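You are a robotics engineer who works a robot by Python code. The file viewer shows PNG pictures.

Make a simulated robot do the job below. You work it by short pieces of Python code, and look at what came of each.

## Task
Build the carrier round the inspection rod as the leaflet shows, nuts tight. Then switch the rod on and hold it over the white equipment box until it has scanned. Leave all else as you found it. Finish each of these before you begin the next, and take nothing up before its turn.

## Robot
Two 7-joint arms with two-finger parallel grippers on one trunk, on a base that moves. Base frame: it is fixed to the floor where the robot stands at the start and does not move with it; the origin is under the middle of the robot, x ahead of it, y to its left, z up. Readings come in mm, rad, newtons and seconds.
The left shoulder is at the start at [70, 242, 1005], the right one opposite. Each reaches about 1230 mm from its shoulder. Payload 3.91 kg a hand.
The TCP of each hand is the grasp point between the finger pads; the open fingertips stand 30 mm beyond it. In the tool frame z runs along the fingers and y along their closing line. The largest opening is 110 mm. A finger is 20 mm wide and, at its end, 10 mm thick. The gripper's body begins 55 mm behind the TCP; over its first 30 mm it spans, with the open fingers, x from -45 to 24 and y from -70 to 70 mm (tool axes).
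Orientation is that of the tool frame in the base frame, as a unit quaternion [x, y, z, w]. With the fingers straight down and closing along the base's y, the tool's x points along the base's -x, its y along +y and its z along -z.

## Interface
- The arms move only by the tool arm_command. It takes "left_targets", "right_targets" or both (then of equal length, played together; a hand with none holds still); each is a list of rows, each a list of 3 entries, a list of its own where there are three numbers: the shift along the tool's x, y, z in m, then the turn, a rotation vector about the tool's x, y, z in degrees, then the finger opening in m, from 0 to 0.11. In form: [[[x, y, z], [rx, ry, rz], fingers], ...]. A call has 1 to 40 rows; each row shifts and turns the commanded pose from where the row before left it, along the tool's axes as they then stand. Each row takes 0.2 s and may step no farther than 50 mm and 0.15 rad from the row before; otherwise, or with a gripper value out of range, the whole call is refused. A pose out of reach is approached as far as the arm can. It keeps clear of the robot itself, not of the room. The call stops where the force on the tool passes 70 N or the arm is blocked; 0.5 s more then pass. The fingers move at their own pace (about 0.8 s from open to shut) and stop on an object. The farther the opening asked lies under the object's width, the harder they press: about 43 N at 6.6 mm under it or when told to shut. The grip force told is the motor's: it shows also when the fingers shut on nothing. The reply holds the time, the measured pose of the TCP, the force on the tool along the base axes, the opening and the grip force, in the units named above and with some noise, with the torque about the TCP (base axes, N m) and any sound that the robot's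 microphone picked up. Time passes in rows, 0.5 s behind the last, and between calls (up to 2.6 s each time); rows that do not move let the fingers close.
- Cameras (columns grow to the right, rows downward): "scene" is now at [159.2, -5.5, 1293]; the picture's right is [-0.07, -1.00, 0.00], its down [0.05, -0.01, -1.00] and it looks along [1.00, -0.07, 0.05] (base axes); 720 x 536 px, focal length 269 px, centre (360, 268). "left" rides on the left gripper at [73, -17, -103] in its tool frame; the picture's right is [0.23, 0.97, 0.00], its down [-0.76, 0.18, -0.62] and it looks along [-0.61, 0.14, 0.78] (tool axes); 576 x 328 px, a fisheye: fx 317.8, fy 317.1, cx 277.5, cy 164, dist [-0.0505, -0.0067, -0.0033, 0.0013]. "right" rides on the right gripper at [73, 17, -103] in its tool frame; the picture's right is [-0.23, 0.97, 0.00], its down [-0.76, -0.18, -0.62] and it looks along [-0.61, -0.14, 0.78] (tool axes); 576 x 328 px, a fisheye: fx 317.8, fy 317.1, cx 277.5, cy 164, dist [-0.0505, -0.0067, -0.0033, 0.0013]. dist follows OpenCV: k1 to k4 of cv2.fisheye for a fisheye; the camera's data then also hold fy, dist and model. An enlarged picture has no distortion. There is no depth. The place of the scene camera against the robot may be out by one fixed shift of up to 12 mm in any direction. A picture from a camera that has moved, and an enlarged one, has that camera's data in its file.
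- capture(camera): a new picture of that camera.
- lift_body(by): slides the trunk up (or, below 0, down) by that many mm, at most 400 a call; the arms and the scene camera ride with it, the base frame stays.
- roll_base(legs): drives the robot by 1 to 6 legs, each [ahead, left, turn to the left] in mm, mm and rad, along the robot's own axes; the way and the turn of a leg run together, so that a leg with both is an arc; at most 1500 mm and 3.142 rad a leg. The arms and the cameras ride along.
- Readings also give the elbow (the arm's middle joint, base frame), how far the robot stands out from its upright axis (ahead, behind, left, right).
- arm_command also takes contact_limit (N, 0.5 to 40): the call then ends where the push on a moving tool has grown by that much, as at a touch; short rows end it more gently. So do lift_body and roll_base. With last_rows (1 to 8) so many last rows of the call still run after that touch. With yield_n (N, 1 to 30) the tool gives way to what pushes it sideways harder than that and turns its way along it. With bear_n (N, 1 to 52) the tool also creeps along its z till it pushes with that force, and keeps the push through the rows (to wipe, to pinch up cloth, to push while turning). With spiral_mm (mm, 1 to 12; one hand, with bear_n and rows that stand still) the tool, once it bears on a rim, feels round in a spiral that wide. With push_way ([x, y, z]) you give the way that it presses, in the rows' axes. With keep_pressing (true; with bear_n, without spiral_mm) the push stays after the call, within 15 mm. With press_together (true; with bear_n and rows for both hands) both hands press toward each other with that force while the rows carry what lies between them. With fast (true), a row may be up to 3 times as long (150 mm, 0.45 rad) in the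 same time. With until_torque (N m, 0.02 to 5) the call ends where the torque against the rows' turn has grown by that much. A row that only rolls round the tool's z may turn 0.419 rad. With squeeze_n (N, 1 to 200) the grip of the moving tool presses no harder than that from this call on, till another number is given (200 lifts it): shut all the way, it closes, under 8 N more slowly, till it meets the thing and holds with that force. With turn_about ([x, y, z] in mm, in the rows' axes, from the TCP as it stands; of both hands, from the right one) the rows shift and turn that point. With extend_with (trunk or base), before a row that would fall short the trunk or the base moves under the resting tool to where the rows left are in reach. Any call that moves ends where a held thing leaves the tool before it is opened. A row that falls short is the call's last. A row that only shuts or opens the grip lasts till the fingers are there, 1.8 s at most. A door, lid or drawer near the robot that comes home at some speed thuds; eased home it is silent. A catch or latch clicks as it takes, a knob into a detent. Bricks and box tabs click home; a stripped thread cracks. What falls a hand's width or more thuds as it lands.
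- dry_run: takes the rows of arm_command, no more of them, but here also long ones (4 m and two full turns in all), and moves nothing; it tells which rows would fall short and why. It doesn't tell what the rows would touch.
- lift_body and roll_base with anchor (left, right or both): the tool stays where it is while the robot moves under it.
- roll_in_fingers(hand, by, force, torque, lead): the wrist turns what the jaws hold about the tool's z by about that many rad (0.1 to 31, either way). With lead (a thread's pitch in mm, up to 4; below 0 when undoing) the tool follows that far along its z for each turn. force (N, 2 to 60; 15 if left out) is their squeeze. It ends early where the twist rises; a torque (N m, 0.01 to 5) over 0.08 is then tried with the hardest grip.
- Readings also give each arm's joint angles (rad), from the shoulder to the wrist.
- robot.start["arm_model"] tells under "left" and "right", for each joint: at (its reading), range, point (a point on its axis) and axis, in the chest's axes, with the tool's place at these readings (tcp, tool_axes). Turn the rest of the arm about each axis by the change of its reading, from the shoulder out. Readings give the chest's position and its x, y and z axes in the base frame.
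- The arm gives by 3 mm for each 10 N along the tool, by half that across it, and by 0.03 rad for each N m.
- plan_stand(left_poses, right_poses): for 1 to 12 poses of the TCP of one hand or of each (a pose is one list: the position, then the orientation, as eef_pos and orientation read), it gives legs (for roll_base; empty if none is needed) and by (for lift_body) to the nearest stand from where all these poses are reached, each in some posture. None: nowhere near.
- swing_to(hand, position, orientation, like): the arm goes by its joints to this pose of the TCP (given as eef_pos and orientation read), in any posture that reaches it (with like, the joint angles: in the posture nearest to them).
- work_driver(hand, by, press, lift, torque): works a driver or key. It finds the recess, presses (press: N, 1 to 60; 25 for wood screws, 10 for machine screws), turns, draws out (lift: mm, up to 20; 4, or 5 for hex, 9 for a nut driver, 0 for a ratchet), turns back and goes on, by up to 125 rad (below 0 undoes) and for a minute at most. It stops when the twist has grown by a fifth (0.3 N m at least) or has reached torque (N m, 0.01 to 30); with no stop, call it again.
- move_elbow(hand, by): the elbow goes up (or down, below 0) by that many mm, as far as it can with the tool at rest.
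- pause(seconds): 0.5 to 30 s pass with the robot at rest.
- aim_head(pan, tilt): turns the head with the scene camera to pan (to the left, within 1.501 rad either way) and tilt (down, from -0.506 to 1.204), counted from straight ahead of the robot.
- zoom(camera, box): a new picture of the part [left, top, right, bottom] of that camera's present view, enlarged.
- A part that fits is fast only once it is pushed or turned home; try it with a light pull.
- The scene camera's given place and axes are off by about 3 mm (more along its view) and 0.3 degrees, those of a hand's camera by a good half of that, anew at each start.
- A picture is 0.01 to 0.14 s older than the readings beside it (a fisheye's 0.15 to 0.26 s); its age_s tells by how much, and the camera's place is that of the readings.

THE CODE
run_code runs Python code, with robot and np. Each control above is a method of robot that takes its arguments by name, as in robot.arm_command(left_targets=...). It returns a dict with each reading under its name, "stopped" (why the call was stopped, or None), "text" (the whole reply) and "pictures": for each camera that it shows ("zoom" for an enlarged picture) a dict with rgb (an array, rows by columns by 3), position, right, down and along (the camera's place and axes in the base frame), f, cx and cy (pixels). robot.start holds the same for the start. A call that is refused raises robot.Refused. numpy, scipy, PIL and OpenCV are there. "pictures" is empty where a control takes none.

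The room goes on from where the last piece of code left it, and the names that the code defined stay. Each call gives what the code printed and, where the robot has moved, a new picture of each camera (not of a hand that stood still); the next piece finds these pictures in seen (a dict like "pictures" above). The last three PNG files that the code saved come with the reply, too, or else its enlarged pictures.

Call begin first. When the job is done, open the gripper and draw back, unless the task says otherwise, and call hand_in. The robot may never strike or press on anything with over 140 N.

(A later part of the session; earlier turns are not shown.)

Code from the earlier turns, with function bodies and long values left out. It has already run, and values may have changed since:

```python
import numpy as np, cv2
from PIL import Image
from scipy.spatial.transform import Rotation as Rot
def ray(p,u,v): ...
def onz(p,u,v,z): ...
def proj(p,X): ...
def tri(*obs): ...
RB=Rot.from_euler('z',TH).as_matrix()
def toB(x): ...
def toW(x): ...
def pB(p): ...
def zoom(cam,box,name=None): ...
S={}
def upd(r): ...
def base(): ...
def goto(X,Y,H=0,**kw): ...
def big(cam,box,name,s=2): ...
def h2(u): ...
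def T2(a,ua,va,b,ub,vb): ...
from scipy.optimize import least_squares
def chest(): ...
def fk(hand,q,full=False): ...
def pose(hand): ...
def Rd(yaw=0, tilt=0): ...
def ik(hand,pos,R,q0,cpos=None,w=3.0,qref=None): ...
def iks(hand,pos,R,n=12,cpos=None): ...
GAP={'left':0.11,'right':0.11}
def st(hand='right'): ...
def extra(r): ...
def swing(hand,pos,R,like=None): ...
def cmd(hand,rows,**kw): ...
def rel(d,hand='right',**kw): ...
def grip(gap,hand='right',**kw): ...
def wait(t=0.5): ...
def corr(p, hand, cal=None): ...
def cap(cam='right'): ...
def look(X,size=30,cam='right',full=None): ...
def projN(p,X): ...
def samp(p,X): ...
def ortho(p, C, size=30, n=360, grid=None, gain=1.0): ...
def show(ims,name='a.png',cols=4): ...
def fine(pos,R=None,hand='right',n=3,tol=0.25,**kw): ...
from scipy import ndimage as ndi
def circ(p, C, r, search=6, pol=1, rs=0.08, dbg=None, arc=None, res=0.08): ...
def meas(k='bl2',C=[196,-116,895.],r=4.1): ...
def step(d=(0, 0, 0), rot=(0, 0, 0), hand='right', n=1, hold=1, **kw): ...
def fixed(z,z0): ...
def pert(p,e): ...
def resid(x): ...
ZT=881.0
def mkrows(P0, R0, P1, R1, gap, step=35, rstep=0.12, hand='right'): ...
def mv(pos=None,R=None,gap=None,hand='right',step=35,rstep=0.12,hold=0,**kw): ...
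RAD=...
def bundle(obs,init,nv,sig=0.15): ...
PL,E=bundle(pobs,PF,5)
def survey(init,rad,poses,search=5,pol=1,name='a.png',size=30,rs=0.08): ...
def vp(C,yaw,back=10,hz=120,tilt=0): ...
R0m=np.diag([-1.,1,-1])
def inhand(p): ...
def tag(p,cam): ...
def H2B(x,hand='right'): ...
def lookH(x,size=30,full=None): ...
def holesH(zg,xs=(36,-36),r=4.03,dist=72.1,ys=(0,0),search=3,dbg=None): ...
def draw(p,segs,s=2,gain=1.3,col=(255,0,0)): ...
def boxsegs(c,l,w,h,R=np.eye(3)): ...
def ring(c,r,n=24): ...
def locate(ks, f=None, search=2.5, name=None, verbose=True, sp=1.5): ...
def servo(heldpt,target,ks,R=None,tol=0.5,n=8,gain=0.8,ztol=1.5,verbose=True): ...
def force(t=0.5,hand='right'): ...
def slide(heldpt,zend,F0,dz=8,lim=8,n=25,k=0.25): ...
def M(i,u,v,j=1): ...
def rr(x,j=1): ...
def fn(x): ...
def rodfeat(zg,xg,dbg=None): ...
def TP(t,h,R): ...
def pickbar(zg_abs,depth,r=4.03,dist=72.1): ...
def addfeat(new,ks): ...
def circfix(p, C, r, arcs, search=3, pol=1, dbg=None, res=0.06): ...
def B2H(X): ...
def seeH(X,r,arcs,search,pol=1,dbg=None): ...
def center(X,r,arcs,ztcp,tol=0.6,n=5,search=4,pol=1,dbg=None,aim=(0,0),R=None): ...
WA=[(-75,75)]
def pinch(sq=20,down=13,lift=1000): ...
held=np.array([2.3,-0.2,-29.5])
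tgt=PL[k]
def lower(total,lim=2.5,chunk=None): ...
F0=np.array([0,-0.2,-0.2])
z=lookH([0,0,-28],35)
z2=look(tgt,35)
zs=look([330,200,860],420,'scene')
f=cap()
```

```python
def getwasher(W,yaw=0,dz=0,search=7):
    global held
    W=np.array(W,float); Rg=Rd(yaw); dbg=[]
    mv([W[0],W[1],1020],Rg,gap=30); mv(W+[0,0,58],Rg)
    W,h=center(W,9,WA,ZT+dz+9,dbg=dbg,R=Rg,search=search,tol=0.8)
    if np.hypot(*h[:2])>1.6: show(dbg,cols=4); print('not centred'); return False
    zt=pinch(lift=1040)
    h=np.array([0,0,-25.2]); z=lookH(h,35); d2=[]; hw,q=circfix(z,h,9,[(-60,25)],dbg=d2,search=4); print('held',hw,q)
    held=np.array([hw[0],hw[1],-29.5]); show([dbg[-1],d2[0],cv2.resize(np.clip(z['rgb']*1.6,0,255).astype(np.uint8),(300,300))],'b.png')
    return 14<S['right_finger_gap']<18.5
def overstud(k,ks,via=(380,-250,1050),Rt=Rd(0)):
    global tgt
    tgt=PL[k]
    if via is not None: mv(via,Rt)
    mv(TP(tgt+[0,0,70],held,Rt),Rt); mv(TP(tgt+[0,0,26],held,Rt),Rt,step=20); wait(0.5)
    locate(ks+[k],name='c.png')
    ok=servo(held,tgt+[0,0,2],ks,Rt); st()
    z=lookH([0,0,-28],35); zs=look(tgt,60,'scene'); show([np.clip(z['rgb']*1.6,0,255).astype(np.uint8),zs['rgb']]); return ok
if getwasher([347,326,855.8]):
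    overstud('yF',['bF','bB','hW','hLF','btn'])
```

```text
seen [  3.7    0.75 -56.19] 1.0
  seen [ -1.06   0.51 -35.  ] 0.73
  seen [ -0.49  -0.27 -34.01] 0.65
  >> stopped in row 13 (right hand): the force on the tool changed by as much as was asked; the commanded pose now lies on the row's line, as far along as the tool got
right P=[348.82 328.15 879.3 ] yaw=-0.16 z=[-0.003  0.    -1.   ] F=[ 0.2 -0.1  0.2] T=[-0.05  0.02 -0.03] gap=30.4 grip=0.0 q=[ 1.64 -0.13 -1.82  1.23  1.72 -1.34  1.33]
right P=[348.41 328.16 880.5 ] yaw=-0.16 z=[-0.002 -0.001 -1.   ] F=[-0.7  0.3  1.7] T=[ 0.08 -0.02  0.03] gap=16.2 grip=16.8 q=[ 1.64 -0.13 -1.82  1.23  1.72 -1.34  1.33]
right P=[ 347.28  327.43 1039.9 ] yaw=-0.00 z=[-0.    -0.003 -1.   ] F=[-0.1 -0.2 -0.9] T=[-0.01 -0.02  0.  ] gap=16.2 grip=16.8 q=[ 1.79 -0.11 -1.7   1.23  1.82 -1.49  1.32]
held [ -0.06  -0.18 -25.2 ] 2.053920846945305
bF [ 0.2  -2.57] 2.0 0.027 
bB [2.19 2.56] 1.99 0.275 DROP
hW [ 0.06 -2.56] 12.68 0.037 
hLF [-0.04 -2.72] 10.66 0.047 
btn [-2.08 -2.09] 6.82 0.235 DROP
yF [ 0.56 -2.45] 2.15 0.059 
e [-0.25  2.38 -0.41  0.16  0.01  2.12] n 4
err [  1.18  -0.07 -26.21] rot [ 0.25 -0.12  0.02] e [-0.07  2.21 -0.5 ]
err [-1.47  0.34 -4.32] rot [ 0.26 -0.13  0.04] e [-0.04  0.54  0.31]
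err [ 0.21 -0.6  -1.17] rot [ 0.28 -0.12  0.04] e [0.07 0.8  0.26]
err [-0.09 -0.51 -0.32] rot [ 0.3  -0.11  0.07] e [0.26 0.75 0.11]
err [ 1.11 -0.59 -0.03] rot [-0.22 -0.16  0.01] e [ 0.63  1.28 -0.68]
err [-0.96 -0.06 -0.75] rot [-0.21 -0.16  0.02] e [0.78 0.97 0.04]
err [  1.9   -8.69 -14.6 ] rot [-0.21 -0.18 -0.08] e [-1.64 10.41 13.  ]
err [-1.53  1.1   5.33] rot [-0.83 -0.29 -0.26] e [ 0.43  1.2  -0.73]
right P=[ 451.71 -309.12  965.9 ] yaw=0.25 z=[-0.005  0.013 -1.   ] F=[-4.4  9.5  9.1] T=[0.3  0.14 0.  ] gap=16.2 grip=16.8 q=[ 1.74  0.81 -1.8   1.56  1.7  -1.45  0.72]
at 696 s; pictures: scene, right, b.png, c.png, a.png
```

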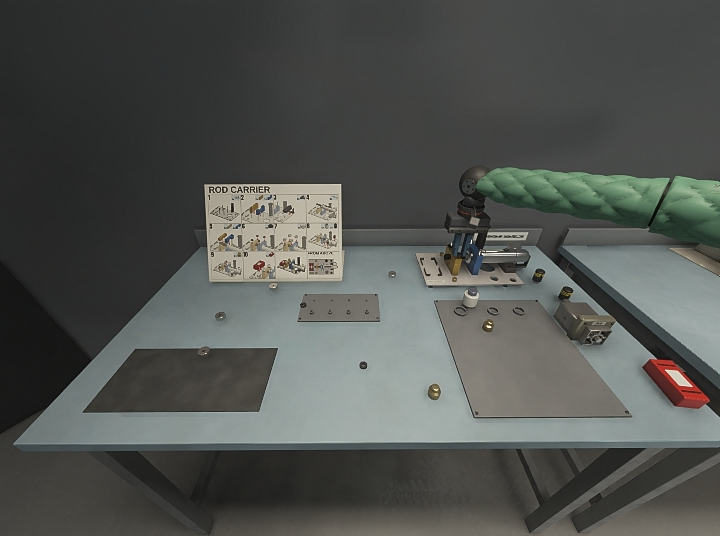

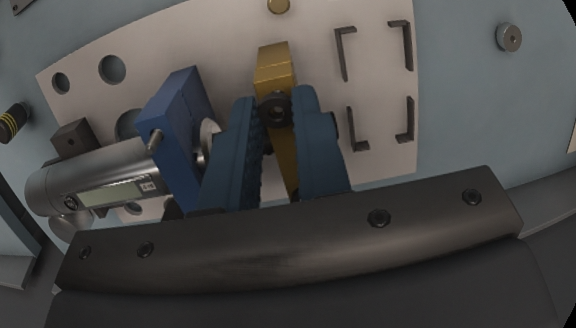

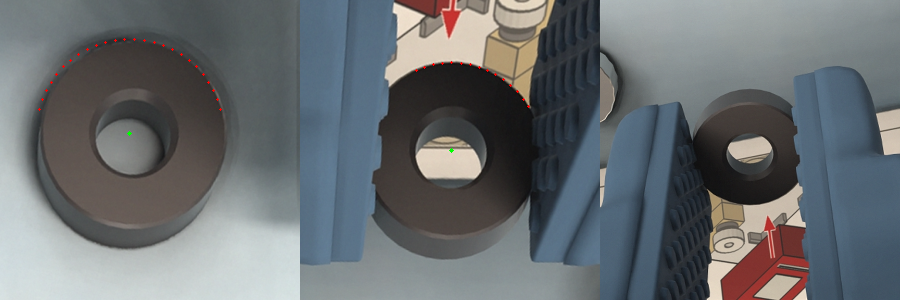

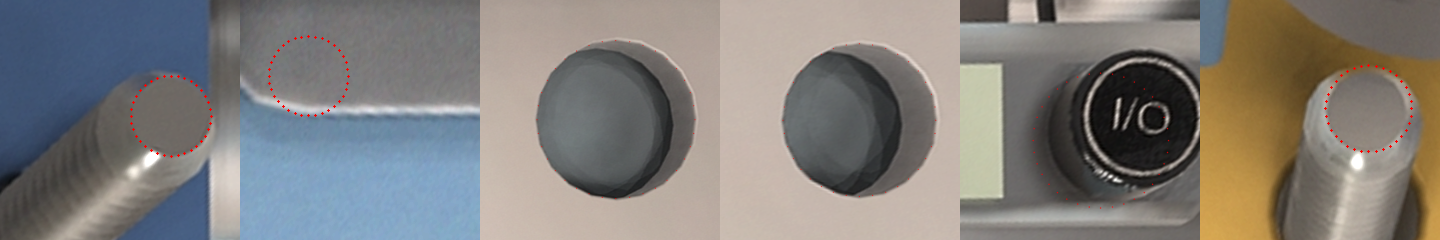

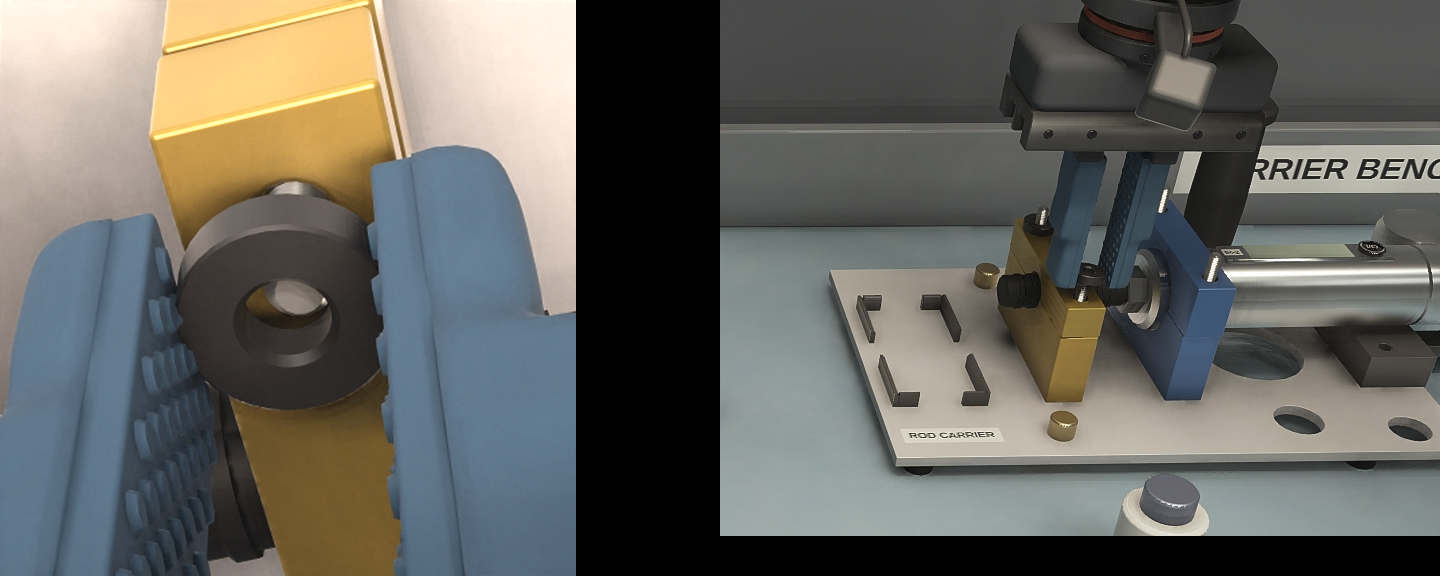

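```python
step((0,1.5,8),n=4); step((0,0,15),n=2); wait(0.5); st()
def locate(ks,f=None,search=3.2,name=None,verbose=True,sp=1.5):
    f=f or cap(); obs=[];dbg=[]
    for k in ks:
        X=PL[k]; uv=projN(f,X)
        if not(10<uv[0]<566 and 8<uv[1]<230):
            if verbose: print(k,'out of view')
            continue
        z=look(X,max(30,RAD[k]*3),full=f)
        X2,r_,e=circ(z,X,RAD[k],search=search,pol=0 if RAD[k]<8 else 1,rs=0.02,dbg=dbg,res=0.05)
        ok=e<0.085 and abs(r_-RAD[k])<0.25
        if verbose: print(k,(X2-X)[:2].round(2),round(r_,2),round(e,3),'' if ok else 'DROP')
        if ok: obs.append((k,z,projN(z,X2),(X2-X)[:2]))
    if len(obs)>=3:
        med=np.median([o_[3] for o_ in obs],0); obs=[o_ for o_ in obs if np.linalg.norm(o_[3]-med)<1.8]
    elif len(obs)==2 and np.linalg.norm(obs[0][3]-obs[1][3])>2.0: obs=[]
    def fn(e):
        out=[]
        for k,z,uv,_ in obs:
            q=pert(z,e); out+=list((projN(q,PL[k])-uv)*np.linalg.norm(PL[k]-q['position'])/q['f']/0.2)
        out=np.array(out); out=np.sign(out)*np.sqrt(2*(np.sqrt(1+out**2)-1))
        return np.concatenate([out,e/[sp,sp,0.8,1.0,1.0,3.0]])
    e=least_squares(fn,np.zeros(6)).x; locate.n=len(obs)
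    if name and dbg: show(dbg,name,cols=6)
    P=f['toolP']+e[:3]; R=Rot.from_rotvec(e[3:]/1000).as_matrix()@f['toolR']
    if verbose: print('e',e.round(2),'n',len(obs))
    return P,R,e
def servo(heldpt,target,ks,R=None,tol=0.55,n=8,gain=0.8,ztol=1.5,verbose=True):
    for i in range(n):
        wait(0.5); P,Rm,e=locate(ks,verbose=False)
        err=target-(P+Rm@R0m@heldpt)
        rot=np.zeros(3) if R is None else np.degrees(Rot.from_matrix(R@Rm.T).as_rotvec())
        if verbose: print('err',err.round(2),'rot',rot.round(2),'e',e[:3].round(2),'n',locate.n)
        if locate.n==0 or np.abs(e[:3]).max()>4: print('bad fix'); return False
        if np.hypot(*err[:2])<tol and abs(err[2])<ztol and np.abs(rot).max()<0.5: return True
        rot[np.abs(rot)<0.35]=0
        if i<n-1:
            r=step(err*gain,rot,n=int(np.linalg.norm(err)//4+1),contact_limit=3)
            if r['stopped']: return False
    return False
locate(['bF','hW','hLF','yF','restF'],name='c.png')
h=np.array([0,0,-25.2]); z=lookH(h,35); d2=[]; hw,q=circfix(z,h,9,[(-60,25)],dbg=d2,search=4); print('held',hw,q)
zs=look(tgt+[0,0,10],60,'scene'); show([np.clip(z['rgb']*1.6,0,255).astype(np.uint8),zs['rgb']])
```

```text
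right P=[ 451.04 -312.77  982.  ] yaw=0.00 z=[-0.005  0.004 -1.   ] F=[ 0.3 -0.7  0.2] T=[-0.   -0.01 -0.01] gap=16.2 grip=17.0 q=[ 1.76  0.82 -1.8   1.57  1.7  -1.48  0.72]
bF [-1.18 -0.53] 1.98 0.012 
hW [-1.13 -0.63] 12.62 0.045 
hLF [-1.07 -0.54] 10.64 0.032 
yF [-0.98 -0.66] 1.94 0.071 
restF [-1.35 -1.4 ] 3.73 0.033 
e [0.99 0.66 0.07 0.23 0.22 1.1 ] n 5
held [ -0.18  -0.09 -25.2 ] 1.0102356347115762
at 699 s; pictures: scene, right, c.png, a.png
```

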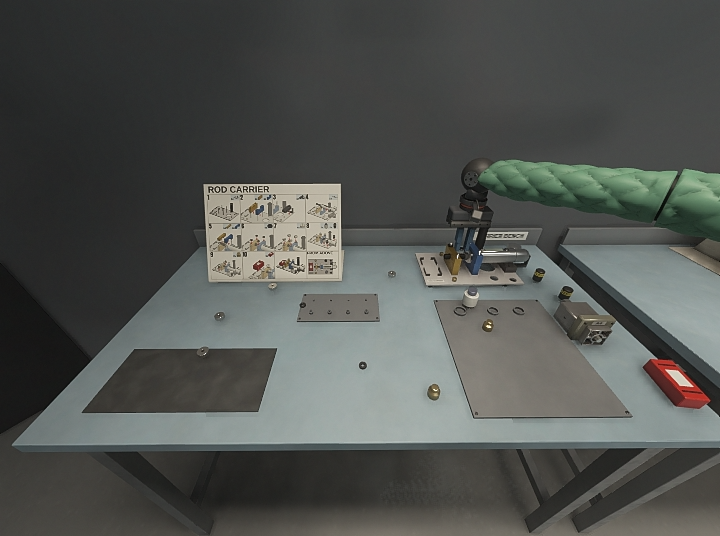

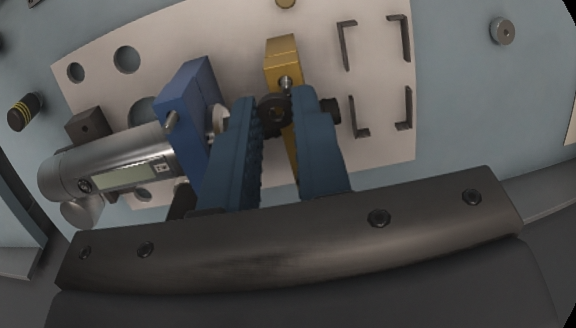

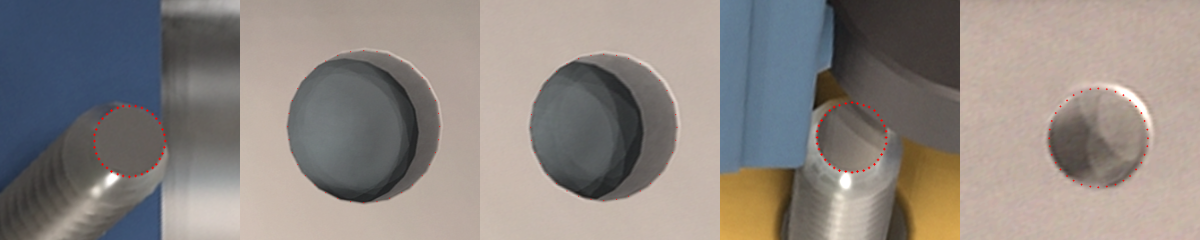

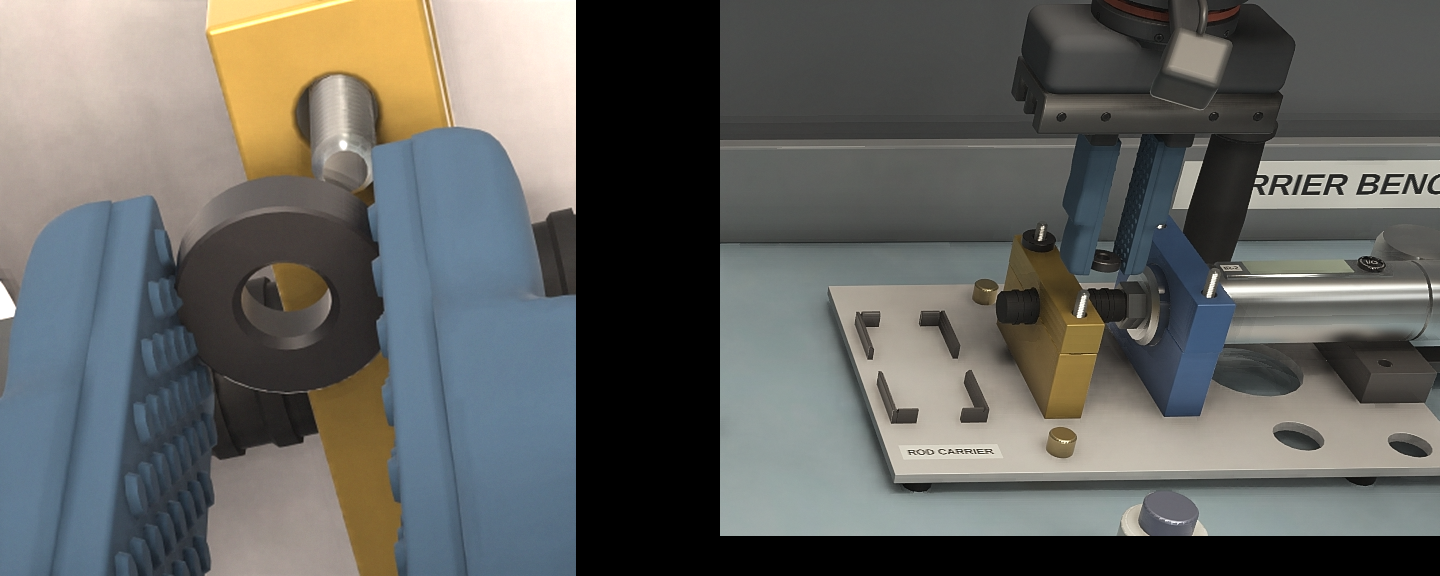

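```python
held=np.array([-0.1,-0.1,-29.5])
def putwasher(zcap):
    r=lower(6)
    if H2B(held)[2]<tgt[2]-1.5:
        ok=slide(held,zcap,np.array([0,-0.2,-0.2]),dz=5,lim=4,n=8); st()
        if H2B(held)[2]<zcap+3:
            grip(28); step((0,0,25),n=3); wait(0.5)
    zs=look(tgt,60,'scene'); z2=look(tgt,35); show([z2['rgb'],zs['rgb']])
if servo(held,tgt+[0,0,2],['bF','hW','hLF'],Rd(0)): putwasher(925.5)
```

```text
err [ -1.52   5.66 -11.57] rot [-0.18 -0.18  0.09] e [1.08 0.54 0.16] n 3
err [-0.17  0.15 -3.74] rot [-0.23 -0.26 -0.01] e [ 0.28  1.75 -1.36] n 3
err [ 0.76  0.47 -0.55] rot [-0.29 -0.26 -0.07] e [ 0.6   1.47 -0.66] n 3
err [ 0.77  0.44 -0.51] rot [-0.29 -0.26 -0.07] e [ 0.6   1.5  -0.69] n 3
err [-0.62 -0.04  0.57] rot [-0.28 -0.23  0.01] e [1.5  1.39 0.42] n 3
err [-0.66 -0.07  0.62] rot [-0.28 -0.24  0.01] e [1.54 1.42 0.47] n 3
err [ 0.25 -0.05  0.21] rot [-0.25 -0.25 -0.01] e [ 0.75  1.08 -0.01] n 3
  low [ 449.74 -308.71  934.3 ] False [0.  0.4 0.6]
  z 934.0 [ 449.7 -308.8] F [ 1.4 -0.2 -0.5]
  z 929.8 [ 450.3 -308.5] F [ 1.4 -0.4  0.8]
  z 926.0 [ 451.3 -307.6] F [-0.3  0.4  1.3]
right P=[ 451.6  -307.64  955.5 ] yaw=0.00 z=[-0.005  0.004 -1.   ] F=[-0.3  0.2  1.1] T=[-0.01 -0.01  0.  ] gap=16.2 grip=16.5 q=[ 1.74  0.81 -1.82  1.57  1.69 -1.44  0.73]
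at 715 s; pictures: scene, right, a.png
```

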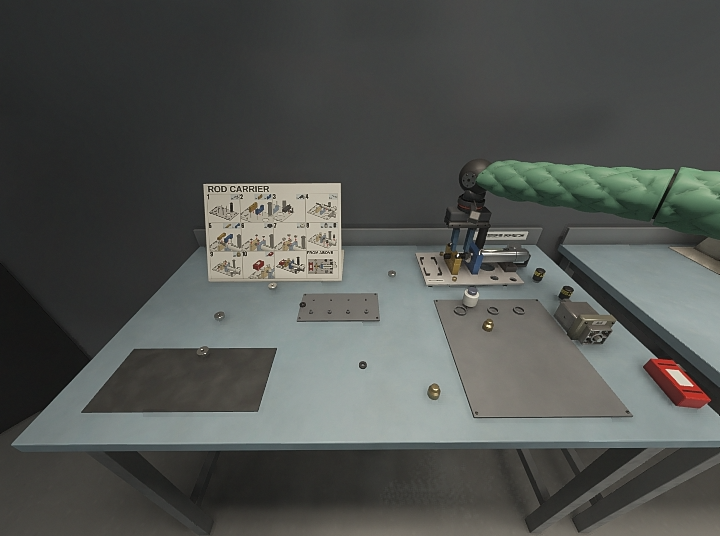

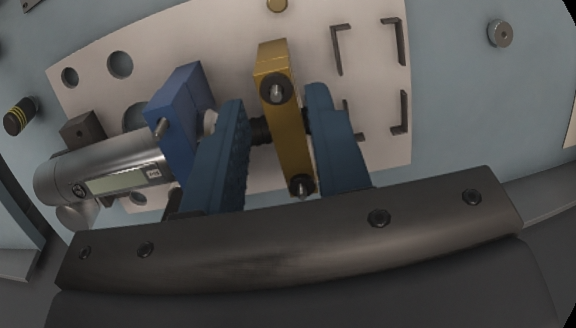

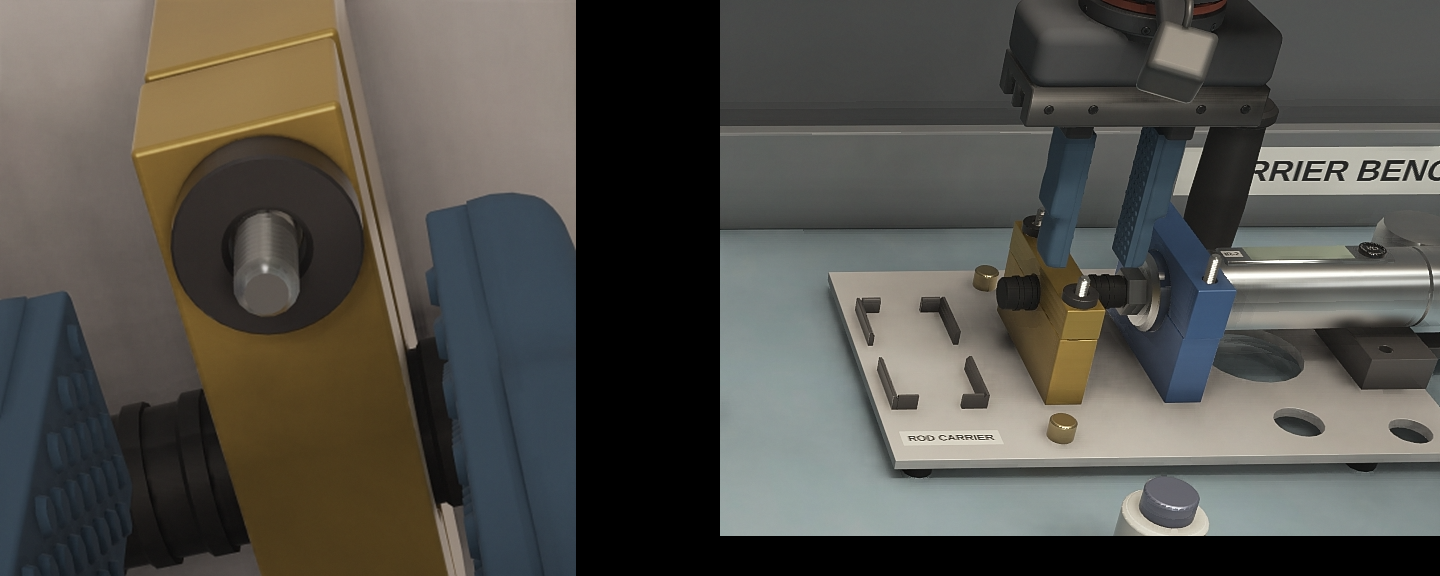

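```python
for k in PL: PL[k]=PL[k]-[0.6,1.2,0]
mv([None,None,1040],step=25); mv([350,-200,1050],Rd(0))
if getwasher([312.5,155.5,859.8],yaw=90,dz=4):
    tgt=PL['bB']; Rt=Rd(0)
    mv([380,-250,1050],Rt); mv(TP(tgt+[0,0,70],held,Rt),Rt); mv(TP(tgt+[0,0,26],held,Rt),Rt,step=20); wait(0.5)
    locate(['bB','yB','brB','btn','hLB'],name='c.png')
```

```text
seen [  2.51  -2.5  -56.69] 1.19
  seen [  1.05   0.14 -33.19] 1.17
  seen [ -0.61   0.32 -33.2 ] 1.03
  >> stopped in row 9 (right hand): the force on the tool changed by as much as was asked; the commanded pose now lies on the row's line, as far along as the tool got
right P=[314.61 156.23 885.9 ] yaw=89.70 z=[ 0.003 -0.004 -1.   ] F=[-0.2  0.5  0.9] T=[ 0.02 -0.01 -0.01] gap=30.1 grip=0.0 q=[ 1.62  0.21 -1.76  1.64  1.6  -1.38 -0.15]
right P=[314.56 156.45 885.7 ] yaw=89.83 z=[ 0.  0. -1.] F=[ 1.1 -1.2  2.1] T=[0.   0.   0.01] gap=16.4 grip=16.6 q=[ 1.62  0.21 -1.76  1.64  1.6  -1.39 -0.15]
right P=[ 316.04  157.7  1038.7 ] yaw=89.83 z=[ 0.002 -0.    -1.   ] F=[ 0.1 -0.3 -0.3] T=[ 0.03 -0.01 -0.04] gap=16.4 grip=17.2 q=[ 1.77  0.22 -1.65  1.64  1.75 -1.52 -0.17]
held [ -0.72  -0.21 -25.2 ] 2.2091072625923776
bB [-0.32  0.73] 2.12 0.088 DROP
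yB [-0.38  0.74] 2.11 0.073 
brB [-0.41  0.81] 5.89 0.112 DROP
btn [-0.92 -1.57] 6.81 0.061 
hLB [-0.26  1.12] 10.56 0.032 
e [ 0.17 -0.86  0.37 -0.1   0.   -0.7 ] n 2
at 742 s; pictures: scene, right, b.png, c.png
```

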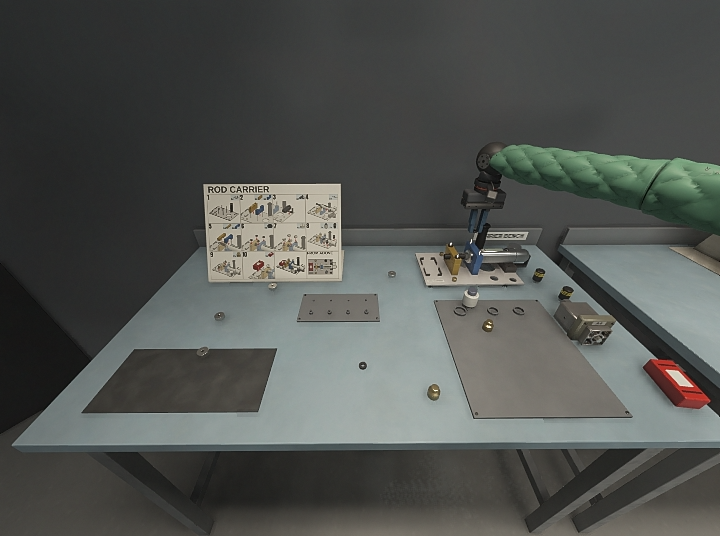

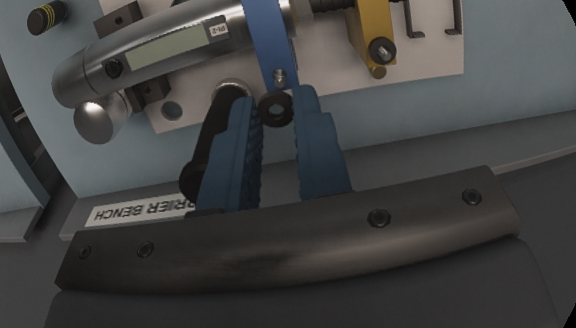

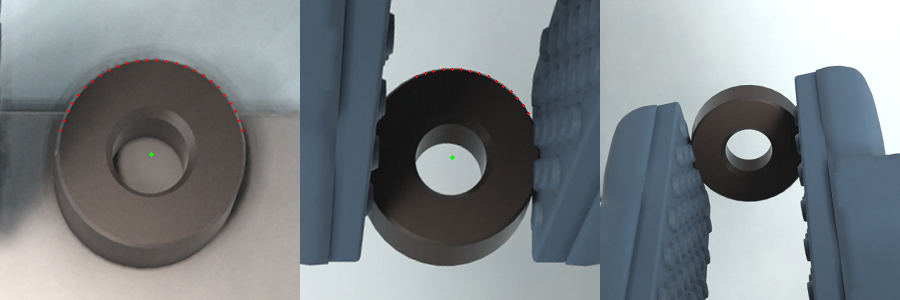

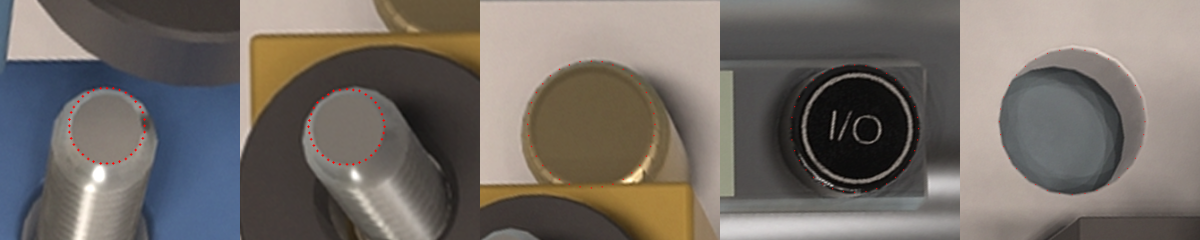

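```python
if servo(held,tgt+[0,0,2],['yB','hLB','brB'],Rd(0)): putwasher(937.5)
else:
    zs=look(tgt,60,'scene'); z2=look(tgt,35); show([z2['rgb'],zs['rgb']])
```

```text
err [  0.45   2.15 -24.22] rot [-0.01 -0.13  0.26] e [ 0.27 -0.93  0.3 ] n 2
err [ 0.33  0.73 -3.66] rot [ 0.11 -0.07  0.35] e [-0.27 -0.63  0.64] n 2
err [ 0.84  1.05 -1.73] rot [ 0.05 -0.09 -0.19] e [ 0.34 -0.34 -0.29] n 2
err [-0.43  0.33 -1.09] rot [ 0.03 -0.16 -0.21] e [-0.81 -1.04  0.07] n 2
  low [ 523.18 -371.6   948.2 ] False [-0.2 -0.   0.3]
  z 948.3 [ 523.2 -371.6] F [-0.8 -0.6 -0.5]
  z 942.3 [ 524.  -372.8] F [-0.3 -0.4  0.5]
  z 939.2 [ 523.4 -371.9] F [ 0.3  0.2 -0.2]
  z 936.8 [ 523.  -371.6] F [-0.1  0.3  0.5]
right P=[ 523.78 -371.36  966.3 ] yaw=0.32 z=[-0.002 -0.001 -1.   ] F=[-0.1  0.1  0.3] T=[-0.01 -0.02  0.  ] gap=16.1 grip=16.4 q=[ 1.7   0.76 -1.78  1.32  1.69 -1.48  0.53]
at 757 s; pictures: scene, right, a.png
```

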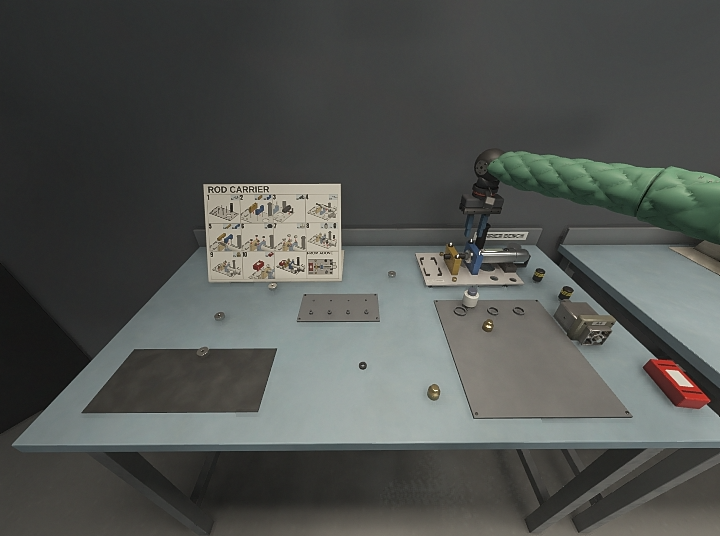

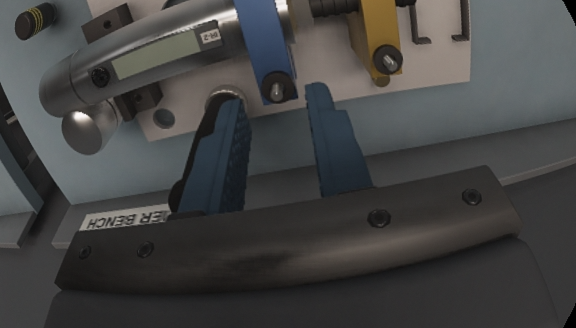

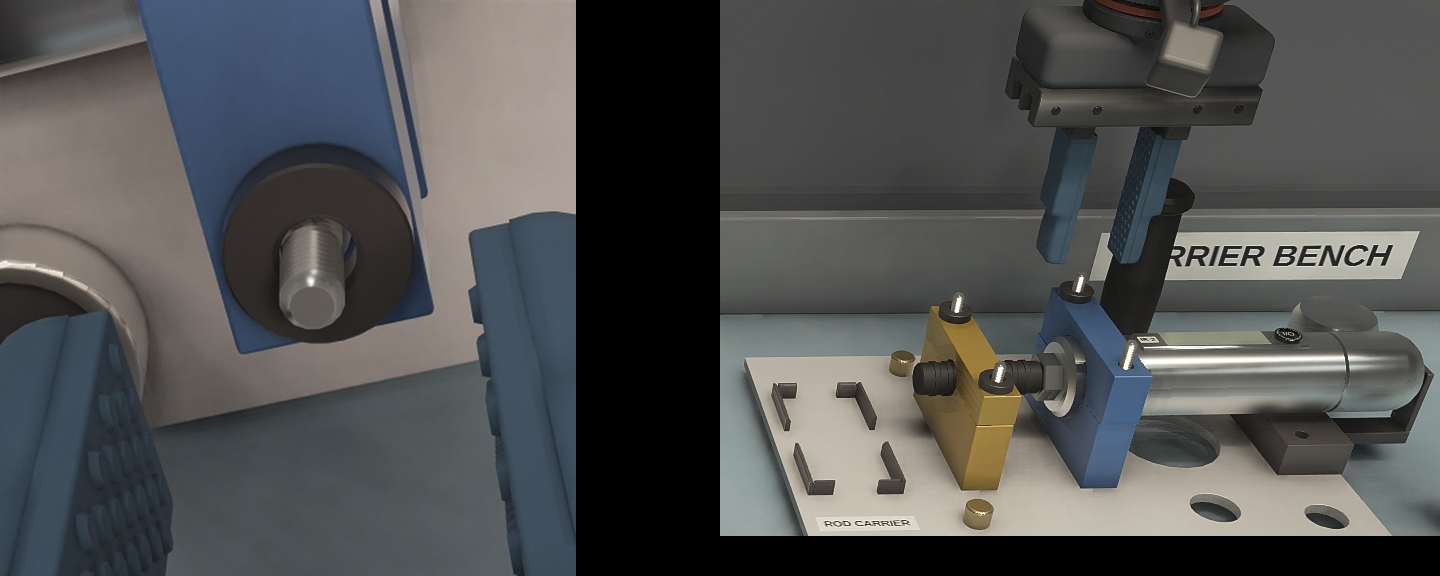

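```python
mv([None,None,1045],step=25); mv([350,-200,1050],Rd(0))
if getwasher([119,-8,855.8]):
    tgt=PL['bF']; Rt=Rd(0)
    mv([380,-300,1050],Rt); mv(TP(tgt+[0,0,70],held,Rt),Rt); mv(TP(tgt+[0,0,26],held,Rt),Rt,step=20); wait(0.5)
    locate(['bF','yF','yB','hW','hLF'],name='c.png')
    if servo(held,tgt+[0,0,2],['yF','hW','hLF'],Rd(0)): putwasher(937.5)
```

```text
seen [  0.12  -4.56 -58.48] 0.96
  seen [  0.26   0.63 -33.51] 0.9
  >> stopped in row 11 (right hand): the force on the tool changed by as much as was asked; the commanded pose now lies on the row's line, as far along as the tool got
right P=[120.31  -8.61 880.3 ] yaw=-0.16 z=[-0.002  0.006 -1.   ] F=[ 0.2 -0.4  0.2] T=[-0.06 -0.02  0.01] gap=30.1 grip=0.1 q=[ 1.67  0.55 -1.85  2.25  1.48 -1.33  1.69]
right P=[120.07  -8.34 880.4 ] yaw=-0.00 z=[ 0.004  0.005 -1.   ] F=[-0.2  0.4  1.6] T=[-0.01  0.    0.02] gap=15.9 grip=16.4 q=[ 1.67  0.55 -1.85  2.25  1.48 -1.33  1.69]
right P=[ 122.59   -7.05 1041.1 ] yaw=-0.00 z=[ 0.004  0.005 -1.   ] F=[ 0.6 -0.6 -0.2] T=[-0.01 -0.02  0.01] gap=15.9 grip=17.0 q=[ 1.85  0.57 -1.67  2.24  1.78 -1.46  1.64]
held [  1.14  -0.18 -25.2 ] 2.045701858243236
bF [-0.13  0.87] 1.96 0.026 
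yF [0.07 0.6 ] 2.2 0.083 
yB [-0.36  0.45] 1.97 0.027 
hW [0.42 1.09] 12.54 0.052 
hLF [0.45 1.48] 10.58 0.047 
e [-0.49 -0.79  1.06 -0.26  0.3  -0.35] n 5
err [ -1.64  -0.73 -22.76] rot [-0.03 -0.08 -0.03] e [-0.51 -0.97  0.57] n 2
err [-0.53 -0.74 -6.75] rot [ 0.   -0.16 -0.02] e [-0.27  0.47  0.07] n 2
err [ 0.83 -0.37 -0.85] rot [-0.01 -0.11 -0.07] e [-0.36 -0.47 -0.33] n 3
err [0.68 0.18 0.03] rot [-0.   -0.12 -0.07] e [ 0.04 -0.88  0.09] n 3
err [-0.46  0.69 -0.16] rot [-0.   -0.1  -0.07] e [-0.21  0.76  0.08] n 3
err [0.48 0.2  0.43] rot [-0.06 -0.09 -0.08] e [ 0.15 -0.07 -0.61] n 3
  low [ 451.47 -372.58  947.1 ] False [ 0.1 -0.1 -0.2]
  z 947.2 [ 451.5 -372.6] F [-0.1  0.1  0.4]
  z 941.8 [ 450.6 -373.1] F [-0.1  1.1  0. ]
  z 936.1 [ 451.6 -373. ] F [ 0.6  0.5 -0.8]
  z 937.6 [ 451.4 -372.1] F [-1.2  0.3  2.1]
right P=[ 450.29 -371.92  967.1 ] yaw=-0.00 z=[-0.002 -0.001 -1.   ] F=[-1.2  0.1  1.9] T=[0.06 0.02 0.01] gap=15.9 grip=16.6 q=[ 1.72  0.88 -1.78  1.55  1.66 -1.48  0.64]
at 797 s; pictures: scene, right, b.png, c.png, a.png
```

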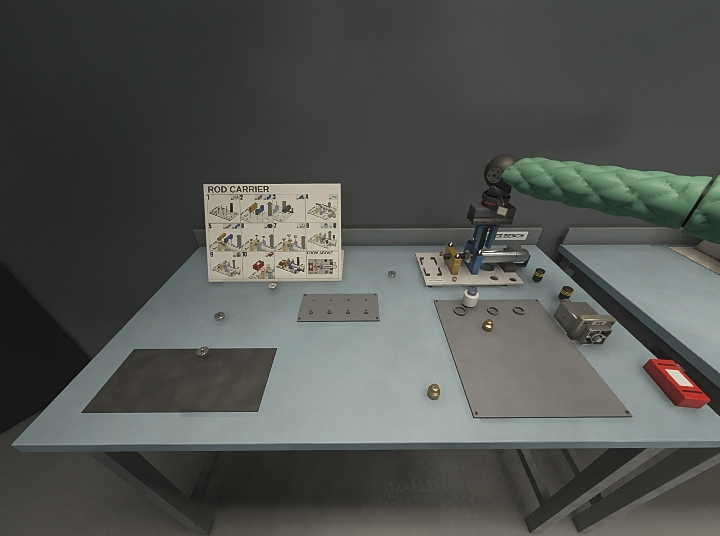

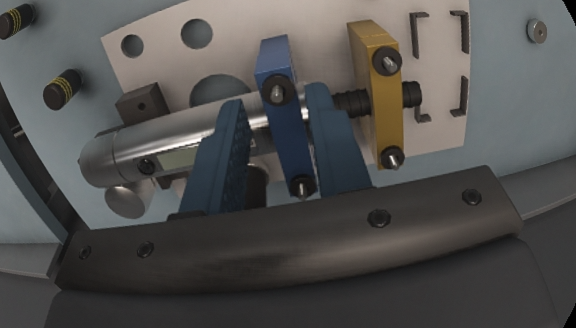

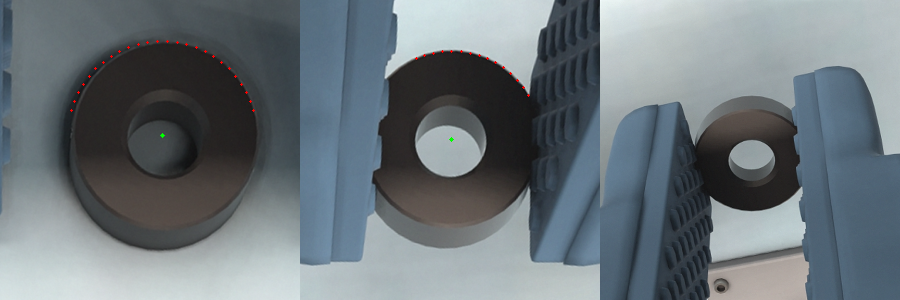

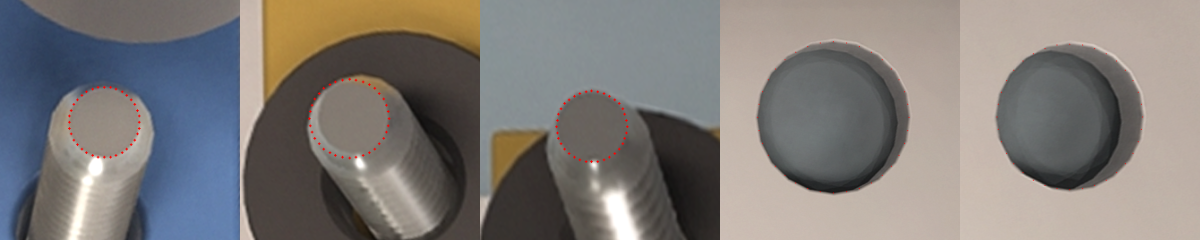

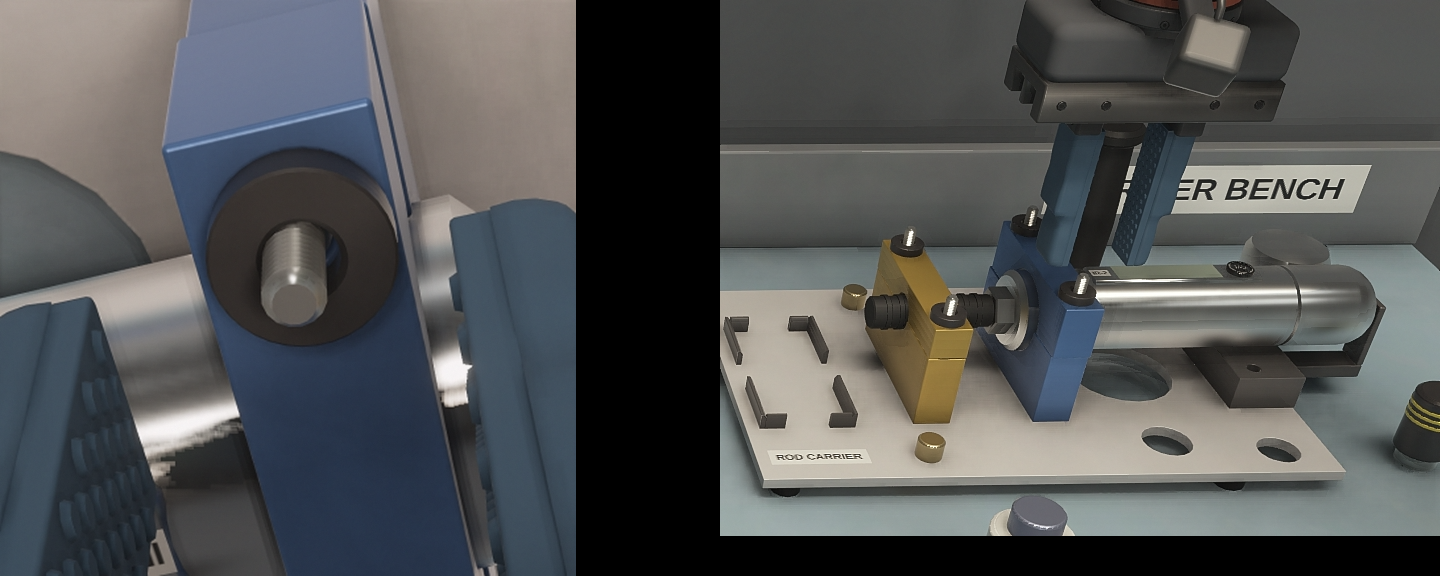

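```python
mv([None,None,1045],step=25); mv([430,-150,1030],Rd(0),gap=60)
C=[452,-111,866]
o=survey({'n':C},3.0,[vp(C,0,20,90),vp(C,-70,20,90),vp(C,80,20,90)],search=7,rs=0.2,name='b.png')
ims=[ortho(z,o['n'],40,440,grid=2,gain=1.3) for k,i,z,uv in survey.obs]
mv(np.array(C)+[-75,0,45],Rd(0,30)); wait(0.5); zn=look(o['n'],40); st()
show(ims); Image.fromarray(zn['rgb']).save('c.png'); mv(np.array(C)+[-10,0,90],Rd(0))
```

```text
0 n [ 450.71 -110.27  866.  ] 2.81 0.106 
1 n [ 455.  -108.7  866. ] 3.57 0.06 DROP
2 n [ 453.84 -115.55  866.  ] 2.51 0.179 DROP
rms 0.00020200819216010458
n [ 450.98 -110.33  865.47]
right P=[ 376.65 -111.1   909.4 ] yaw=0.07 z=[ 0.502 -0.002 -0.865] F=[-0.1 -0.6 -0.6] T=[-0.    0.02  0.02] gap=59.8 grip=0.2 q=[ 1.59  0.71 -1.74  1.98  0.99 -1.29  1.38]
at 817 s; pictures: scene, right, b.png, a.png, c.png
```

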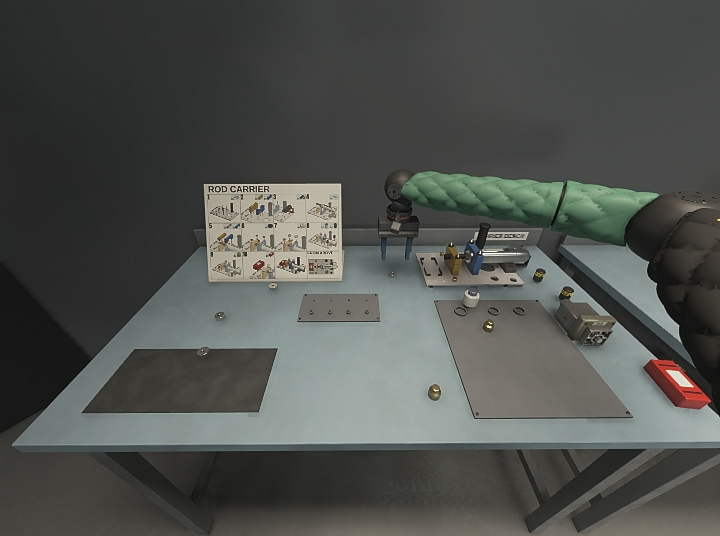

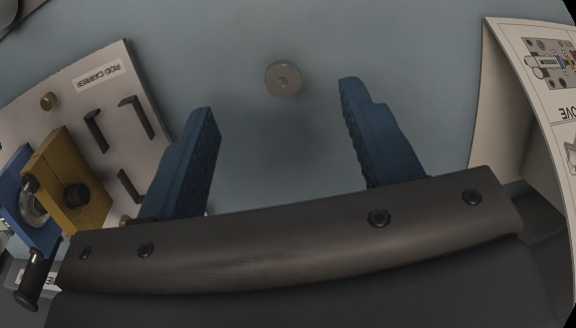

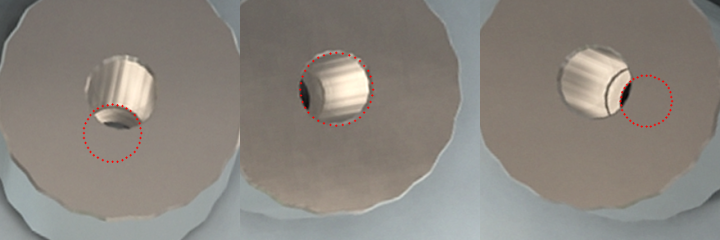

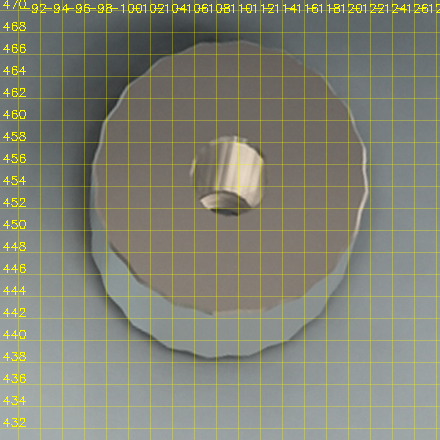

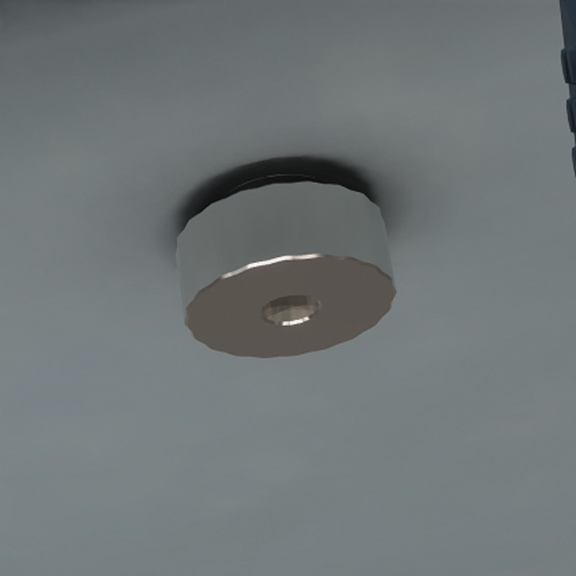

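```python
def circfix(p,C,r,arcs,search=3,pol=1,dbg=None,res=0.06):
    # fixed radius (or a list of (r,arcs)); pol 0 uses colour edges of any sign
    rings=[(r,arcs)] if np.isscalar(r) else r; rmax=max(a for a,b in rings)
    size=2*(rmax*1.15+search)+2; n=min(int(size/res),700); res=size/n
    im=ortho(p,C,size,n); L=np.log(im.astype(float)+15); g=L.mean(2)
    chs=[g] if pol!=0 else [g,3*(L[...,0]-L[...,2])]
    G=[np.gradient(ndi.gaussian_filter(c,max(1,(0.1 if i==0 else 0.18)/res))) for i,c in enumerate(chs)]
    a=[];rr=[]
    for r_,ar in rings:
        t=np.radians(np.concatenate([np.arange(a0,a1+0.1,3 if r_>5 else 8) for a0,a1 in ar])); a+=list(t); rr+=[r_/res]*len(t)
    a=np.array(a); rr=np.array(rr); dx,dy=-np.sin(a),-np.cos(a); m=(n-1)/2
    def sc(sx,sy):
        xx,yy=np.broadcast_arrays(m+sx[None,:,None]+rr*dx,m+sy[:,None,None]+rr*dy)
        vs=[ndi.map_coordinates(gx,[yy,xx],order=1)*dx+ndi.map_coordinates(gy,[yy,xx],order=1)*dy for gy,gx in G]
        v=np.sqrt(sum(x**2 for x in vs)) if pol==0 else vs[0]*pol
        s=(np.sign(v)*np.sqrt(np.abs(v))).mean(2); i,j=np.unravel_index(s.argmax(),s.shape); return sx[j],sy[i],s[i,j]/np.sqrt(res)
    s=np.arange(-search,search+1e-6,0.15)/res; x,y,_=sc(s,s); s=np.arange(-0.2,0.21,0.03)/res; x,y,q=sc(x+s,y+s)
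    X=np.array([C[0]-y*res,C[1]-x*res,C[2]])
    if dbg is not None:
        im=np.clip(im*(220/max(np.percentile(im,98),1)),0,255).astype(np.uint8); im=cv2.resize(im,(300,300),interpolation=cv2.INTER_AREA); k=300/n
        for u,v in zip((m+x+rr*dx)[::2],(m+y+rr*dy)[::2]): cv2.circle(im,(int(round(u*k)),int(round(v*k))),1,(255,0,0),-1)
        cv2.circle(im,(int(round((m+x)*k)),int(round((m+y)*k))),2,(0,255,0),-1); dbg.append(im)
    return X,q
def seeH(X,r,arcs,search,pol=1,dbg=None):
    h=B2H(X); rm=r if np.isscalar(r) else max(a for a,b in r); return circfix(lookH(h,max(30,3.2*rm)),h,r,arcs,search,pol,dbg)
NR=[(12.4,[(0,357)]),(3.35,[(0,352)])]
N=np.array([455.5,-110.5,865.0]); Rg=Rd(0); dbg=[]
mv(N+[0,0,48],Rg,gap=38)
N,h=center(N,NR,None,ZT+12,pol=0,dbg=dbg,R=Rg,tol=0.5); st()
show(dbg,cols=5)
```

```text
seen [  3.13   0.06 -46.91] 0.96
  seen [ -0.95   0.53 -27.3 ] 0.93
  seen [ -0.26  -0.27 -28.8 ] 0.95
right P=[ 455.67 -109.24  893.8 ] yaw=0.16 z=[-0.002 -0.004 -1.   ] F=[-0.2 -0.5  0.3] T=[-0.01 -0.03 -0.02] gap=37.8 grip=0.0 q=[ 1.56  0.55 -1.68  1.52  1.56 -1.46  0.96]
at 821 s; pictures: scene, right, a.png
```

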